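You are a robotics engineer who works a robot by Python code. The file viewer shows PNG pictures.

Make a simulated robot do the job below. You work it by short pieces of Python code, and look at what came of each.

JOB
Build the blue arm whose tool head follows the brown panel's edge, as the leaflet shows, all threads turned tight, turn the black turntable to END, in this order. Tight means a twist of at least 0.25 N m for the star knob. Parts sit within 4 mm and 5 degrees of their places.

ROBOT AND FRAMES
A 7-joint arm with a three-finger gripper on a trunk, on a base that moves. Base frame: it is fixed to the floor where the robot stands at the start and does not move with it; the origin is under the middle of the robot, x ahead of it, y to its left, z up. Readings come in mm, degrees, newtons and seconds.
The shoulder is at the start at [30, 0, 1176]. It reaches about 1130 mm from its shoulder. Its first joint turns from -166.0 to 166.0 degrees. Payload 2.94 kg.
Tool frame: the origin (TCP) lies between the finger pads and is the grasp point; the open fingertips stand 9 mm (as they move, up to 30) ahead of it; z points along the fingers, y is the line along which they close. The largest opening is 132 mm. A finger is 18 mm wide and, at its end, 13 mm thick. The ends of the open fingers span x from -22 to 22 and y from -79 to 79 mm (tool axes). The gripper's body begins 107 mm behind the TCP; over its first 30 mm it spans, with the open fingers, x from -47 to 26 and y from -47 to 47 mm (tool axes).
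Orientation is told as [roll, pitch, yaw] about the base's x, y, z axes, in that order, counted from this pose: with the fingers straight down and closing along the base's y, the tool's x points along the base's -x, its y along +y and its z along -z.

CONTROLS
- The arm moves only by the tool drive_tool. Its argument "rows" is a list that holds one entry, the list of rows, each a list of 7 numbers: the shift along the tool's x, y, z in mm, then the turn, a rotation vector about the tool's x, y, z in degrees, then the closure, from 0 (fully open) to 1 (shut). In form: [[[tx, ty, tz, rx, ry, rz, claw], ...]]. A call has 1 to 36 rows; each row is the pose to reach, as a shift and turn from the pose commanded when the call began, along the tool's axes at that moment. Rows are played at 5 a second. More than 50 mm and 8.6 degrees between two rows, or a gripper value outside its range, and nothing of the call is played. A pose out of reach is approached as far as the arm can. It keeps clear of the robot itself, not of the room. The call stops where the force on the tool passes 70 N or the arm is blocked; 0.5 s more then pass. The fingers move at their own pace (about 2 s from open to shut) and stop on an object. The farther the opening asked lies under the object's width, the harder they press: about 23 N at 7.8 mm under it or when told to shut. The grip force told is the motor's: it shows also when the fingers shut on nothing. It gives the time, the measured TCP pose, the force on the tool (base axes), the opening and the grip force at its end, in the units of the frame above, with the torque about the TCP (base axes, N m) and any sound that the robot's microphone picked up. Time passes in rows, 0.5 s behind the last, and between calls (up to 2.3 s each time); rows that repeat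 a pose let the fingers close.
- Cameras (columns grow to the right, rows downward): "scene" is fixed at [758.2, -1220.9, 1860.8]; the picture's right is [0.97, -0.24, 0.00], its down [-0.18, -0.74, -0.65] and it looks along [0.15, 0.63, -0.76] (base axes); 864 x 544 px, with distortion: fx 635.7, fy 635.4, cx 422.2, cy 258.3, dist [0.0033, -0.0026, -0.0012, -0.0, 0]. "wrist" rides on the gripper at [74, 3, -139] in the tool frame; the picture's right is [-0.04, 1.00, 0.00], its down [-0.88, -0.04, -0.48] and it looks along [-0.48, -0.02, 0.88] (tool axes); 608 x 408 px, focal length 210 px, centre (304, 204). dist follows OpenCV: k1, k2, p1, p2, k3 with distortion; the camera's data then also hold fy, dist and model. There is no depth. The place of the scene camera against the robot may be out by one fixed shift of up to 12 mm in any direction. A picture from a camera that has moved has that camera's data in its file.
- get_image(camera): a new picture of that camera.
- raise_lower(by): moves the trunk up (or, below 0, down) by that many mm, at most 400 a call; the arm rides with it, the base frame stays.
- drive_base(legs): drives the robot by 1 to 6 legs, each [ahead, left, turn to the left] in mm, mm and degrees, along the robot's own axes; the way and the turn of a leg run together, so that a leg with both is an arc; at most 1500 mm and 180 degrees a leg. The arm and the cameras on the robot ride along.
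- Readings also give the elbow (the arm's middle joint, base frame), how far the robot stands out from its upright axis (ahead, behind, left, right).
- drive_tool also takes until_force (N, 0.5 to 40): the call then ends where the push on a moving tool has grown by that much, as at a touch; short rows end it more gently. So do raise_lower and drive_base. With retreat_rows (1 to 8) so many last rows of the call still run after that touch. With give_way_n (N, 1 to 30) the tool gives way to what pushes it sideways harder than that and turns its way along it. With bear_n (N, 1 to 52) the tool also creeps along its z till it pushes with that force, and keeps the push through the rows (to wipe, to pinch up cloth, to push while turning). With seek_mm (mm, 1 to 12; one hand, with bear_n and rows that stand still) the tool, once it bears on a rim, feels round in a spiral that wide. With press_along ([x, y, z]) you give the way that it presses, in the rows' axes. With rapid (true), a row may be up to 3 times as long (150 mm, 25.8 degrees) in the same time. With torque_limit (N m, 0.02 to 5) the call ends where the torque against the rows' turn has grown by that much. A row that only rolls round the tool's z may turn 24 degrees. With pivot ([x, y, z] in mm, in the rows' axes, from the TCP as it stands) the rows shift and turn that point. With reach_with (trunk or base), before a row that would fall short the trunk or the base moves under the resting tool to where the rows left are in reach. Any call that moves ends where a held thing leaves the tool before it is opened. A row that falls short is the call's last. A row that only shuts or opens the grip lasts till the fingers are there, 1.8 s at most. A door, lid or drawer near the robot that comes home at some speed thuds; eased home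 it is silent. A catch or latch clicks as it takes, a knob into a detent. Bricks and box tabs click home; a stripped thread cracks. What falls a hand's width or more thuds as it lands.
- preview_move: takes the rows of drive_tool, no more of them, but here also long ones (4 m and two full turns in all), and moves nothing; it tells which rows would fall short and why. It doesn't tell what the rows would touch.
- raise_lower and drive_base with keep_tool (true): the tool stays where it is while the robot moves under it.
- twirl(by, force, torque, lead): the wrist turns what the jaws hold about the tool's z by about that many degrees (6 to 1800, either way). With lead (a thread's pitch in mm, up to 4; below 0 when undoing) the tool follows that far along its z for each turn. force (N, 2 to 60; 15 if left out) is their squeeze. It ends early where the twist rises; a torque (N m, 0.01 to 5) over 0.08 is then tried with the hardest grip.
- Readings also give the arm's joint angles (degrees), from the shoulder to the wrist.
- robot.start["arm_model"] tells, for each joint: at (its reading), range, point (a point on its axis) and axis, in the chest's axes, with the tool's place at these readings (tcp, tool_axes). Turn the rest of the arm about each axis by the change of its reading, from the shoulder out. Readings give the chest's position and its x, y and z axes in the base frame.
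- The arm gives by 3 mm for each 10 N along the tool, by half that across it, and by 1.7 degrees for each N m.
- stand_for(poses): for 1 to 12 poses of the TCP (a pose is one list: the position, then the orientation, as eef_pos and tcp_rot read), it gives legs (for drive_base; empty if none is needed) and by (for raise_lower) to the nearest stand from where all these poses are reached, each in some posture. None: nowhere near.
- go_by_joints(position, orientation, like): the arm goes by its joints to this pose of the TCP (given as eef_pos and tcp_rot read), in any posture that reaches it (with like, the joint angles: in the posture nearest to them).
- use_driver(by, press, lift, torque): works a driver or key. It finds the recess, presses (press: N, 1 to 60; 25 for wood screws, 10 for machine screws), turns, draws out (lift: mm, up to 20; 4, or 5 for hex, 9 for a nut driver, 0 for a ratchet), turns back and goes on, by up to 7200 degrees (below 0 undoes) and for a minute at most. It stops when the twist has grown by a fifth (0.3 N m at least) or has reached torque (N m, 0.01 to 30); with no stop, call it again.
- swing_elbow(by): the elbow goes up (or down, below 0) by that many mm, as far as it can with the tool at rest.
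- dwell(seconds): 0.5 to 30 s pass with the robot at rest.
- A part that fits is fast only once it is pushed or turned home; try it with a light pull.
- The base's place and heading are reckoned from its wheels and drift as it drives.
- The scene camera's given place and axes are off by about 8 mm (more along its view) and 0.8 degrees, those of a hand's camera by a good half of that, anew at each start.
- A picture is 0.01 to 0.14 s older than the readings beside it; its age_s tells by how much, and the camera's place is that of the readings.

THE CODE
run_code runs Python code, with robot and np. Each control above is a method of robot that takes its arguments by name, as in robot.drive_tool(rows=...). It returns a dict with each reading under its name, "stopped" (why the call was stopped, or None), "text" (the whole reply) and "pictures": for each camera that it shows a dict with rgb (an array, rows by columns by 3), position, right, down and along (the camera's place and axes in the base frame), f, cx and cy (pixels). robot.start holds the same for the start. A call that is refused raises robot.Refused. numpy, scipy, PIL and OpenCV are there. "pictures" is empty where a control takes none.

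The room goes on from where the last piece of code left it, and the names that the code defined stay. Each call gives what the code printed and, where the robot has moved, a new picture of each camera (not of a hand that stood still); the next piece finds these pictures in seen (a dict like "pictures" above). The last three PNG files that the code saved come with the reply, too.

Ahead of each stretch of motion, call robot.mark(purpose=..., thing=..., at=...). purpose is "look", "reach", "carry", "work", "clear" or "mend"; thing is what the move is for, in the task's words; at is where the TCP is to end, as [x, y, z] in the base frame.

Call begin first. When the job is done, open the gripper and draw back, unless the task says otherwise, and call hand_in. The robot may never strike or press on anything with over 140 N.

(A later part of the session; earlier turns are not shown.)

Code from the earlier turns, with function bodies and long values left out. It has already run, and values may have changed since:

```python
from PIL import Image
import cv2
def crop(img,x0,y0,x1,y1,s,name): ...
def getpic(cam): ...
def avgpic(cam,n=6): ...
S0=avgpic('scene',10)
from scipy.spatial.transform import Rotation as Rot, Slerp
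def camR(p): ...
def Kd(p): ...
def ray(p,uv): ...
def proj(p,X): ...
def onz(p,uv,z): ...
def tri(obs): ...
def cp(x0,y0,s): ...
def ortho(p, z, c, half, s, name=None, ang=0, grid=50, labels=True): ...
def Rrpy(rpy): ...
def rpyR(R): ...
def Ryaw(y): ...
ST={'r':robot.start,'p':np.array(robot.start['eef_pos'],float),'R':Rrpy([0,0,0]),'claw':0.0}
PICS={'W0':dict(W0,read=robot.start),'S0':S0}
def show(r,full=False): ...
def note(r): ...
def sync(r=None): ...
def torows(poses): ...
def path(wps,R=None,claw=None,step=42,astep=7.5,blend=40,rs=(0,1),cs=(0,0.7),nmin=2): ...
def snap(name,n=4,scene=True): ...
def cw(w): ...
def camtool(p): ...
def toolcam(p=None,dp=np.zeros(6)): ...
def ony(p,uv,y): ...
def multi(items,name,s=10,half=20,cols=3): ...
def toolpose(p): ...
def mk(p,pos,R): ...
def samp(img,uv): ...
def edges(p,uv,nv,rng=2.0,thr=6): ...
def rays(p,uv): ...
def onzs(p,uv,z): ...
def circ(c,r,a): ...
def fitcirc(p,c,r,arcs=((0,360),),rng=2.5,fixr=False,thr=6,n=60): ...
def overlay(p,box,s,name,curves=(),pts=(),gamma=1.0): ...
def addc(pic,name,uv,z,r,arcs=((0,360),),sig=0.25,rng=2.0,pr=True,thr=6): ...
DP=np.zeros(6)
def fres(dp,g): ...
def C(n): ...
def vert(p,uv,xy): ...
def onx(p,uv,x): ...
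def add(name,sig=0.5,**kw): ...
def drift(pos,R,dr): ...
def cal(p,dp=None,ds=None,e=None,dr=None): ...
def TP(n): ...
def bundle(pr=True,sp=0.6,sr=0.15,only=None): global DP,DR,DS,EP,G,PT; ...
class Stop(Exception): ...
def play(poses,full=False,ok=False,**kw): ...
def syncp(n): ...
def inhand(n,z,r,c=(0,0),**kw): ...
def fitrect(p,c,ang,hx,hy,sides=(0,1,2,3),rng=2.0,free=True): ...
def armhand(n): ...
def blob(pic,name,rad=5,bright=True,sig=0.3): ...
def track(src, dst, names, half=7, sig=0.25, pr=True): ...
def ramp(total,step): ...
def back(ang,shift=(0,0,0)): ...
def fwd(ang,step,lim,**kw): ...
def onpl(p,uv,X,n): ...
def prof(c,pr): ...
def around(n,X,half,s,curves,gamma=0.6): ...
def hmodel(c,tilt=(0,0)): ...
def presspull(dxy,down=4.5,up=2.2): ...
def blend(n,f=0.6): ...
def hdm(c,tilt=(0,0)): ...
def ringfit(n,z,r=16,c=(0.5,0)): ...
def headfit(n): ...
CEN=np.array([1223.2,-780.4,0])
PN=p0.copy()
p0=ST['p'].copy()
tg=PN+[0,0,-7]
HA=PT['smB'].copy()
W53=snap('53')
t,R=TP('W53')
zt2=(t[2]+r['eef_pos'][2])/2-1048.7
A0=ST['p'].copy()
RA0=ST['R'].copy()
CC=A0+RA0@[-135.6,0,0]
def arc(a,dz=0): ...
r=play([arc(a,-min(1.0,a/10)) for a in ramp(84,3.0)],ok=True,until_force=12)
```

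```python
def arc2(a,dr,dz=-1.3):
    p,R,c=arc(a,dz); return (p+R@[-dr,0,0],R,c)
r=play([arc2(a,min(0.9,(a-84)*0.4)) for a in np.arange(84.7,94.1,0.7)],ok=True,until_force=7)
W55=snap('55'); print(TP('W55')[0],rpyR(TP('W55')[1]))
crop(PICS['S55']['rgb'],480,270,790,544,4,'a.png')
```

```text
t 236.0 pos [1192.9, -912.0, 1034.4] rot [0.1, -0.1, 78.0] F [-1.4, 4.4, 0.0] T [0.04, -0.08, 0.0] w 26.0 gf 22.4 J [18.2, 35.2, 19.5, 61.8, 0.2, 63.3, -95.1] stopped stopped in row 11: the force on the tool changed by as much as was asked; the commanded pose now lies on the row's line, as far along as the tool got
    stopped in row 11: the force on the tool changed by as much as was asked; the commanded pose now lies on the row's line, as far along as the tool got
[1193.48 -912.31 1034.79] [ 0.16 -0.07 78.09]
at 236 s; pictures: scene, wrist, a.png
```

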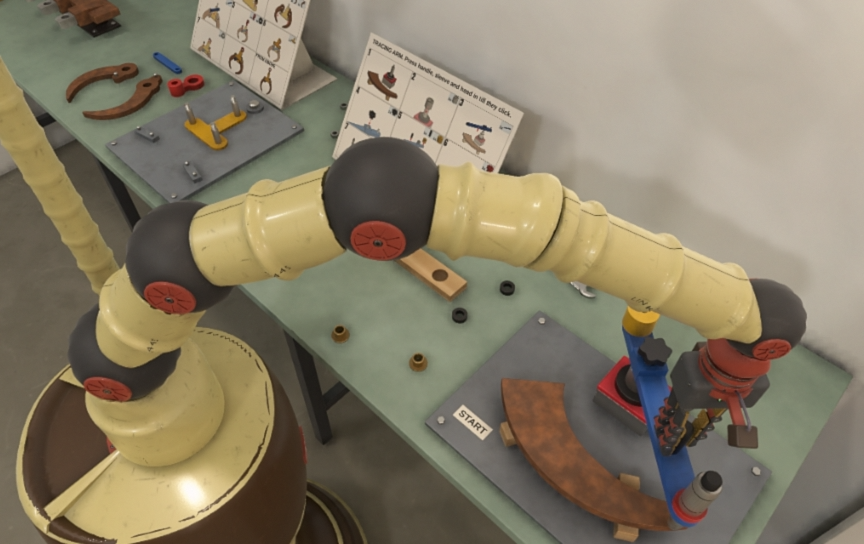

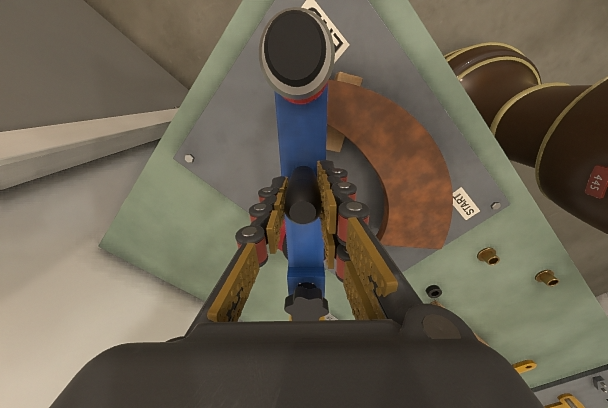

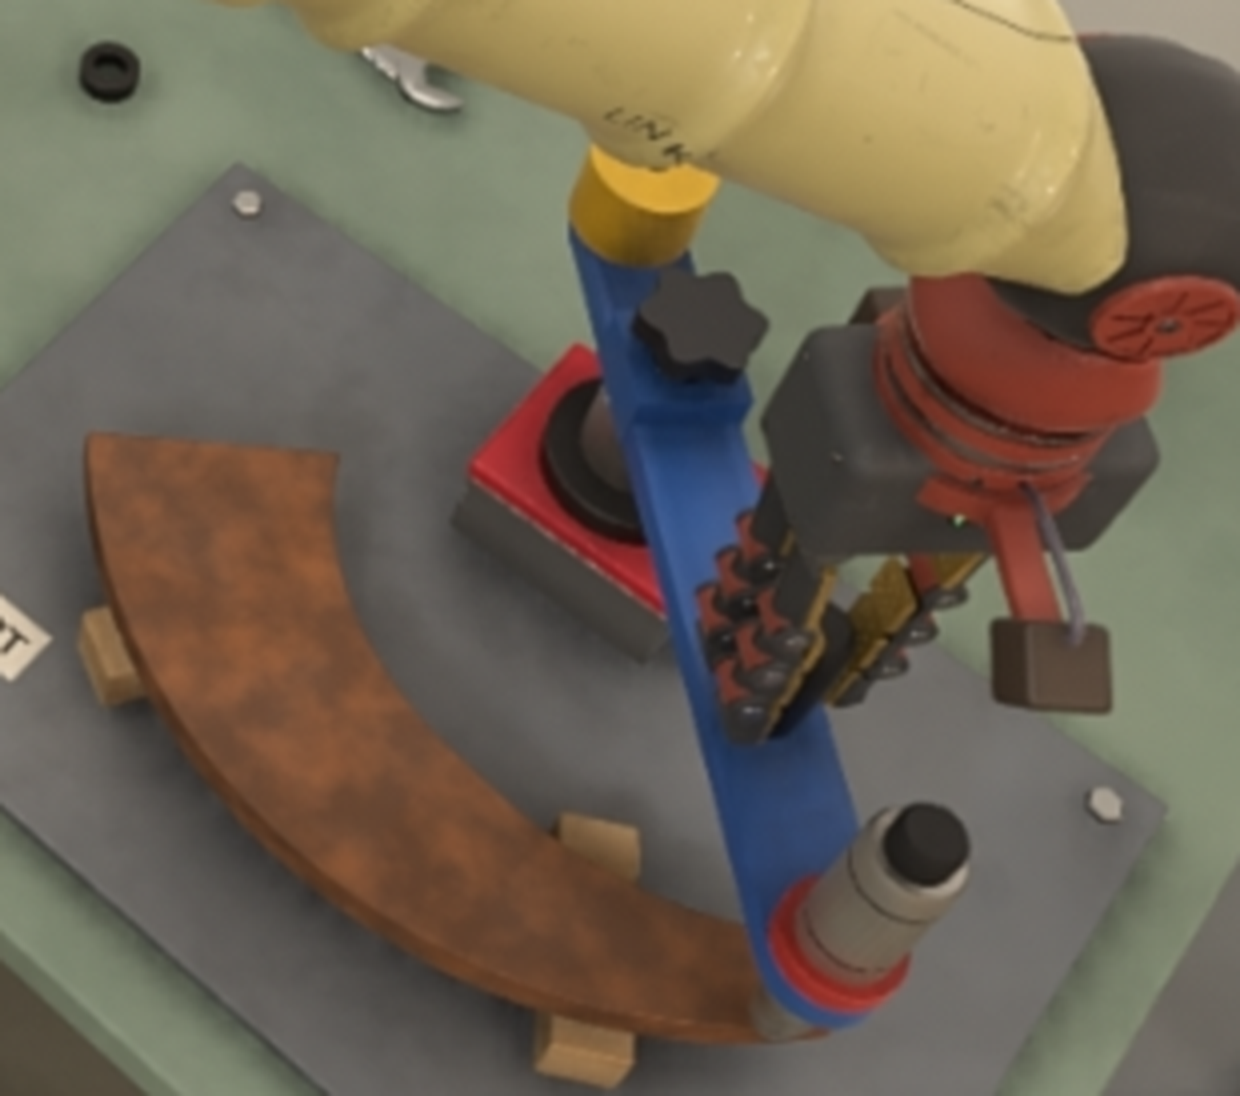

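```python
robot.mark(purpose='clear',thing='black handle',at=[1040,-860,1200])
p0=ST['p'].copy()
r=play([(p0,ST['R'],cw(60))])
r=play(path([p0+[0,0,130],[1040,-860,1200]],claw=0.0,cs=(0.3,1.0),blend=50,step=40))
W56=snap('56',n=6)
S=C('S56'); 
def polar(X): d=X-CEN; return round(np.degrees(np.arctan2(d[1],d[0]))%360,1),round(np.hypot(d[0],d[1]),1)
u=np.array([np.cos(np.radians(257.5)),np.sin(np.radians(257.5)),0])
cv=prof(CEN+219.5*u,[(1084.8,9.3),(997.2,16),(997.2,21),(986,21)])+prof(CEN+135*u,[(1048.7,9.3),(986,11.5)])+prof(CEN-74.5*u,[(1026,25),(986,25)])+prof(CEN,[(1027,24)])
overlay(S,(560,280,790,544),5,'a.png',cv)
d=np.abs(cv2.GaussianBlur(S['rgb'],(0,0),1)-cv2.GaussianBlur(S0['rgb'],(0,0),1)).max(2)
Image.fromarray(np.clip(d*4,0,255).astype(np.uint8)).resize((1296,816)).save('b.png')
```

```text
t 237.9 pos [1192.7, -911.5, 1034.2] rot [0.1, -0.3, 78.6] F [-0.1, -0.1, 0.1] T [-0.01, 0.02, 0.0] w 60.4 gf 0.1 J [18.1, 35.1, 19.5, 61.9, 0.2, 63.4, -95.6] stopped None
    mean force: [-0.34, 0.53, -0.16]
t 241.0 pos [1039.5, -861.5, 1199.6] rot [0.1, -0.2, 78.9] F [1.3, -0.2, 0.1] T [0.02, 0.0, 0.0] w 131.6 gf 0.1 J [17.9, 6.2, 20.8, 84.0, 0.2, 69.0, -95.6] stopped None
at 241 s; pictures: scene, wrist, a.png, b.png
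```

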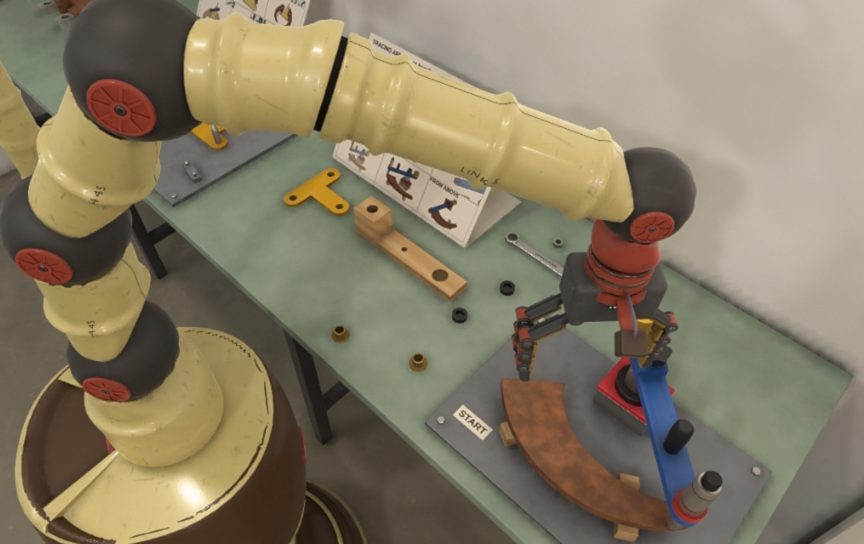

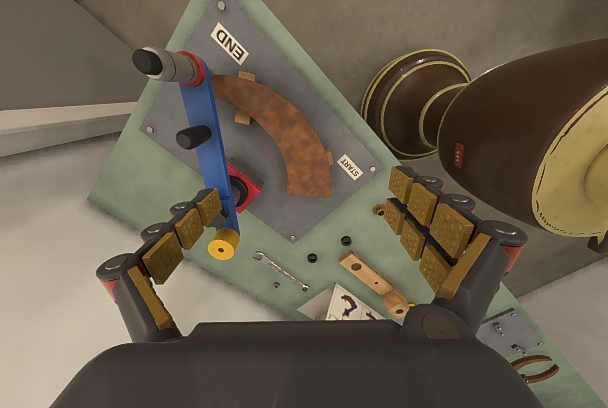

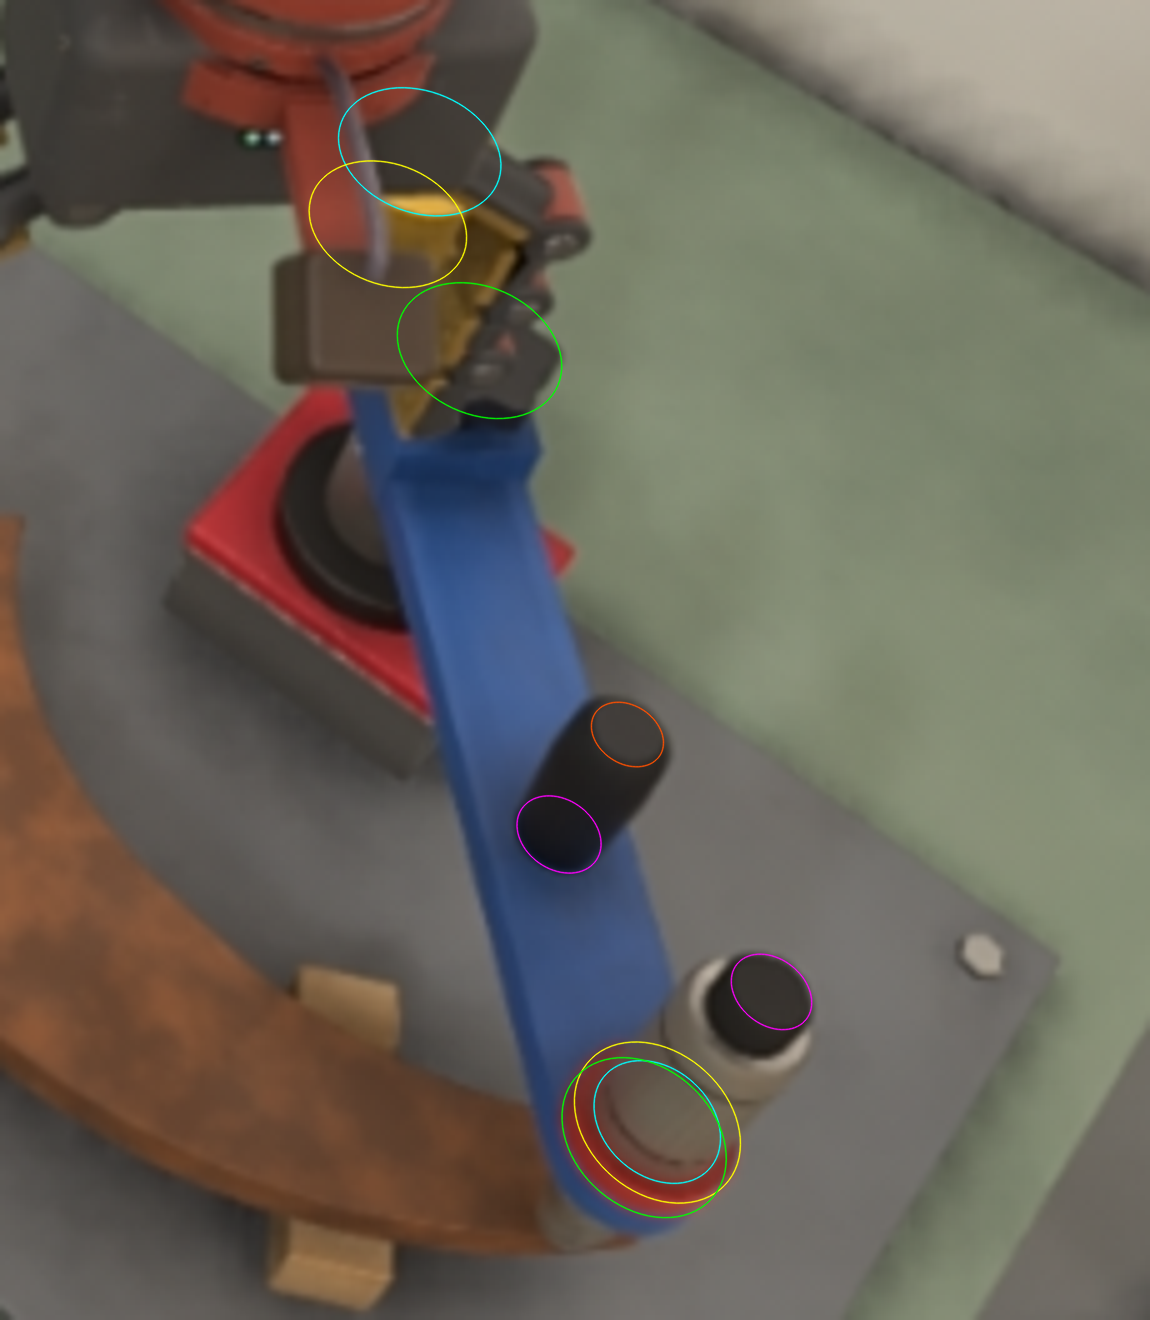

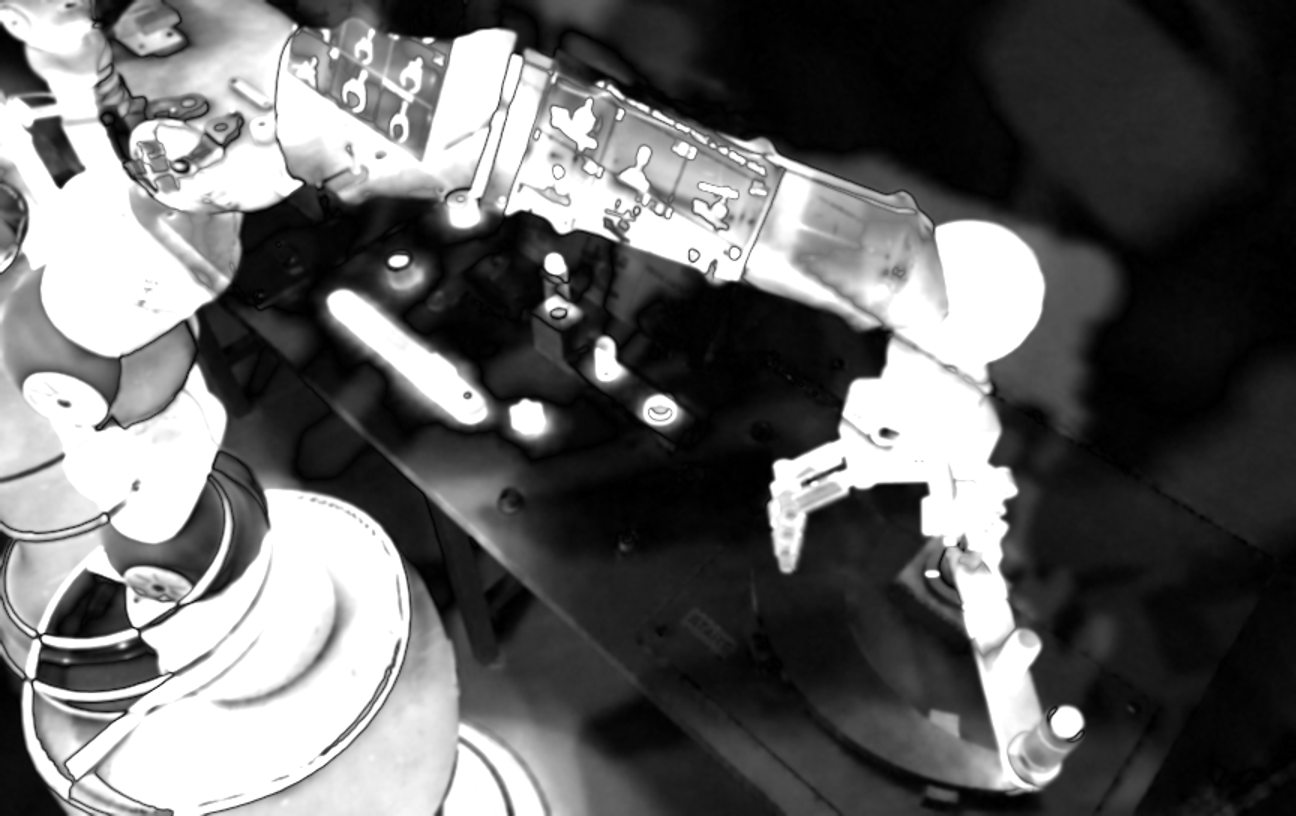

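Request:
hand_in()

```text
Handed in.
```

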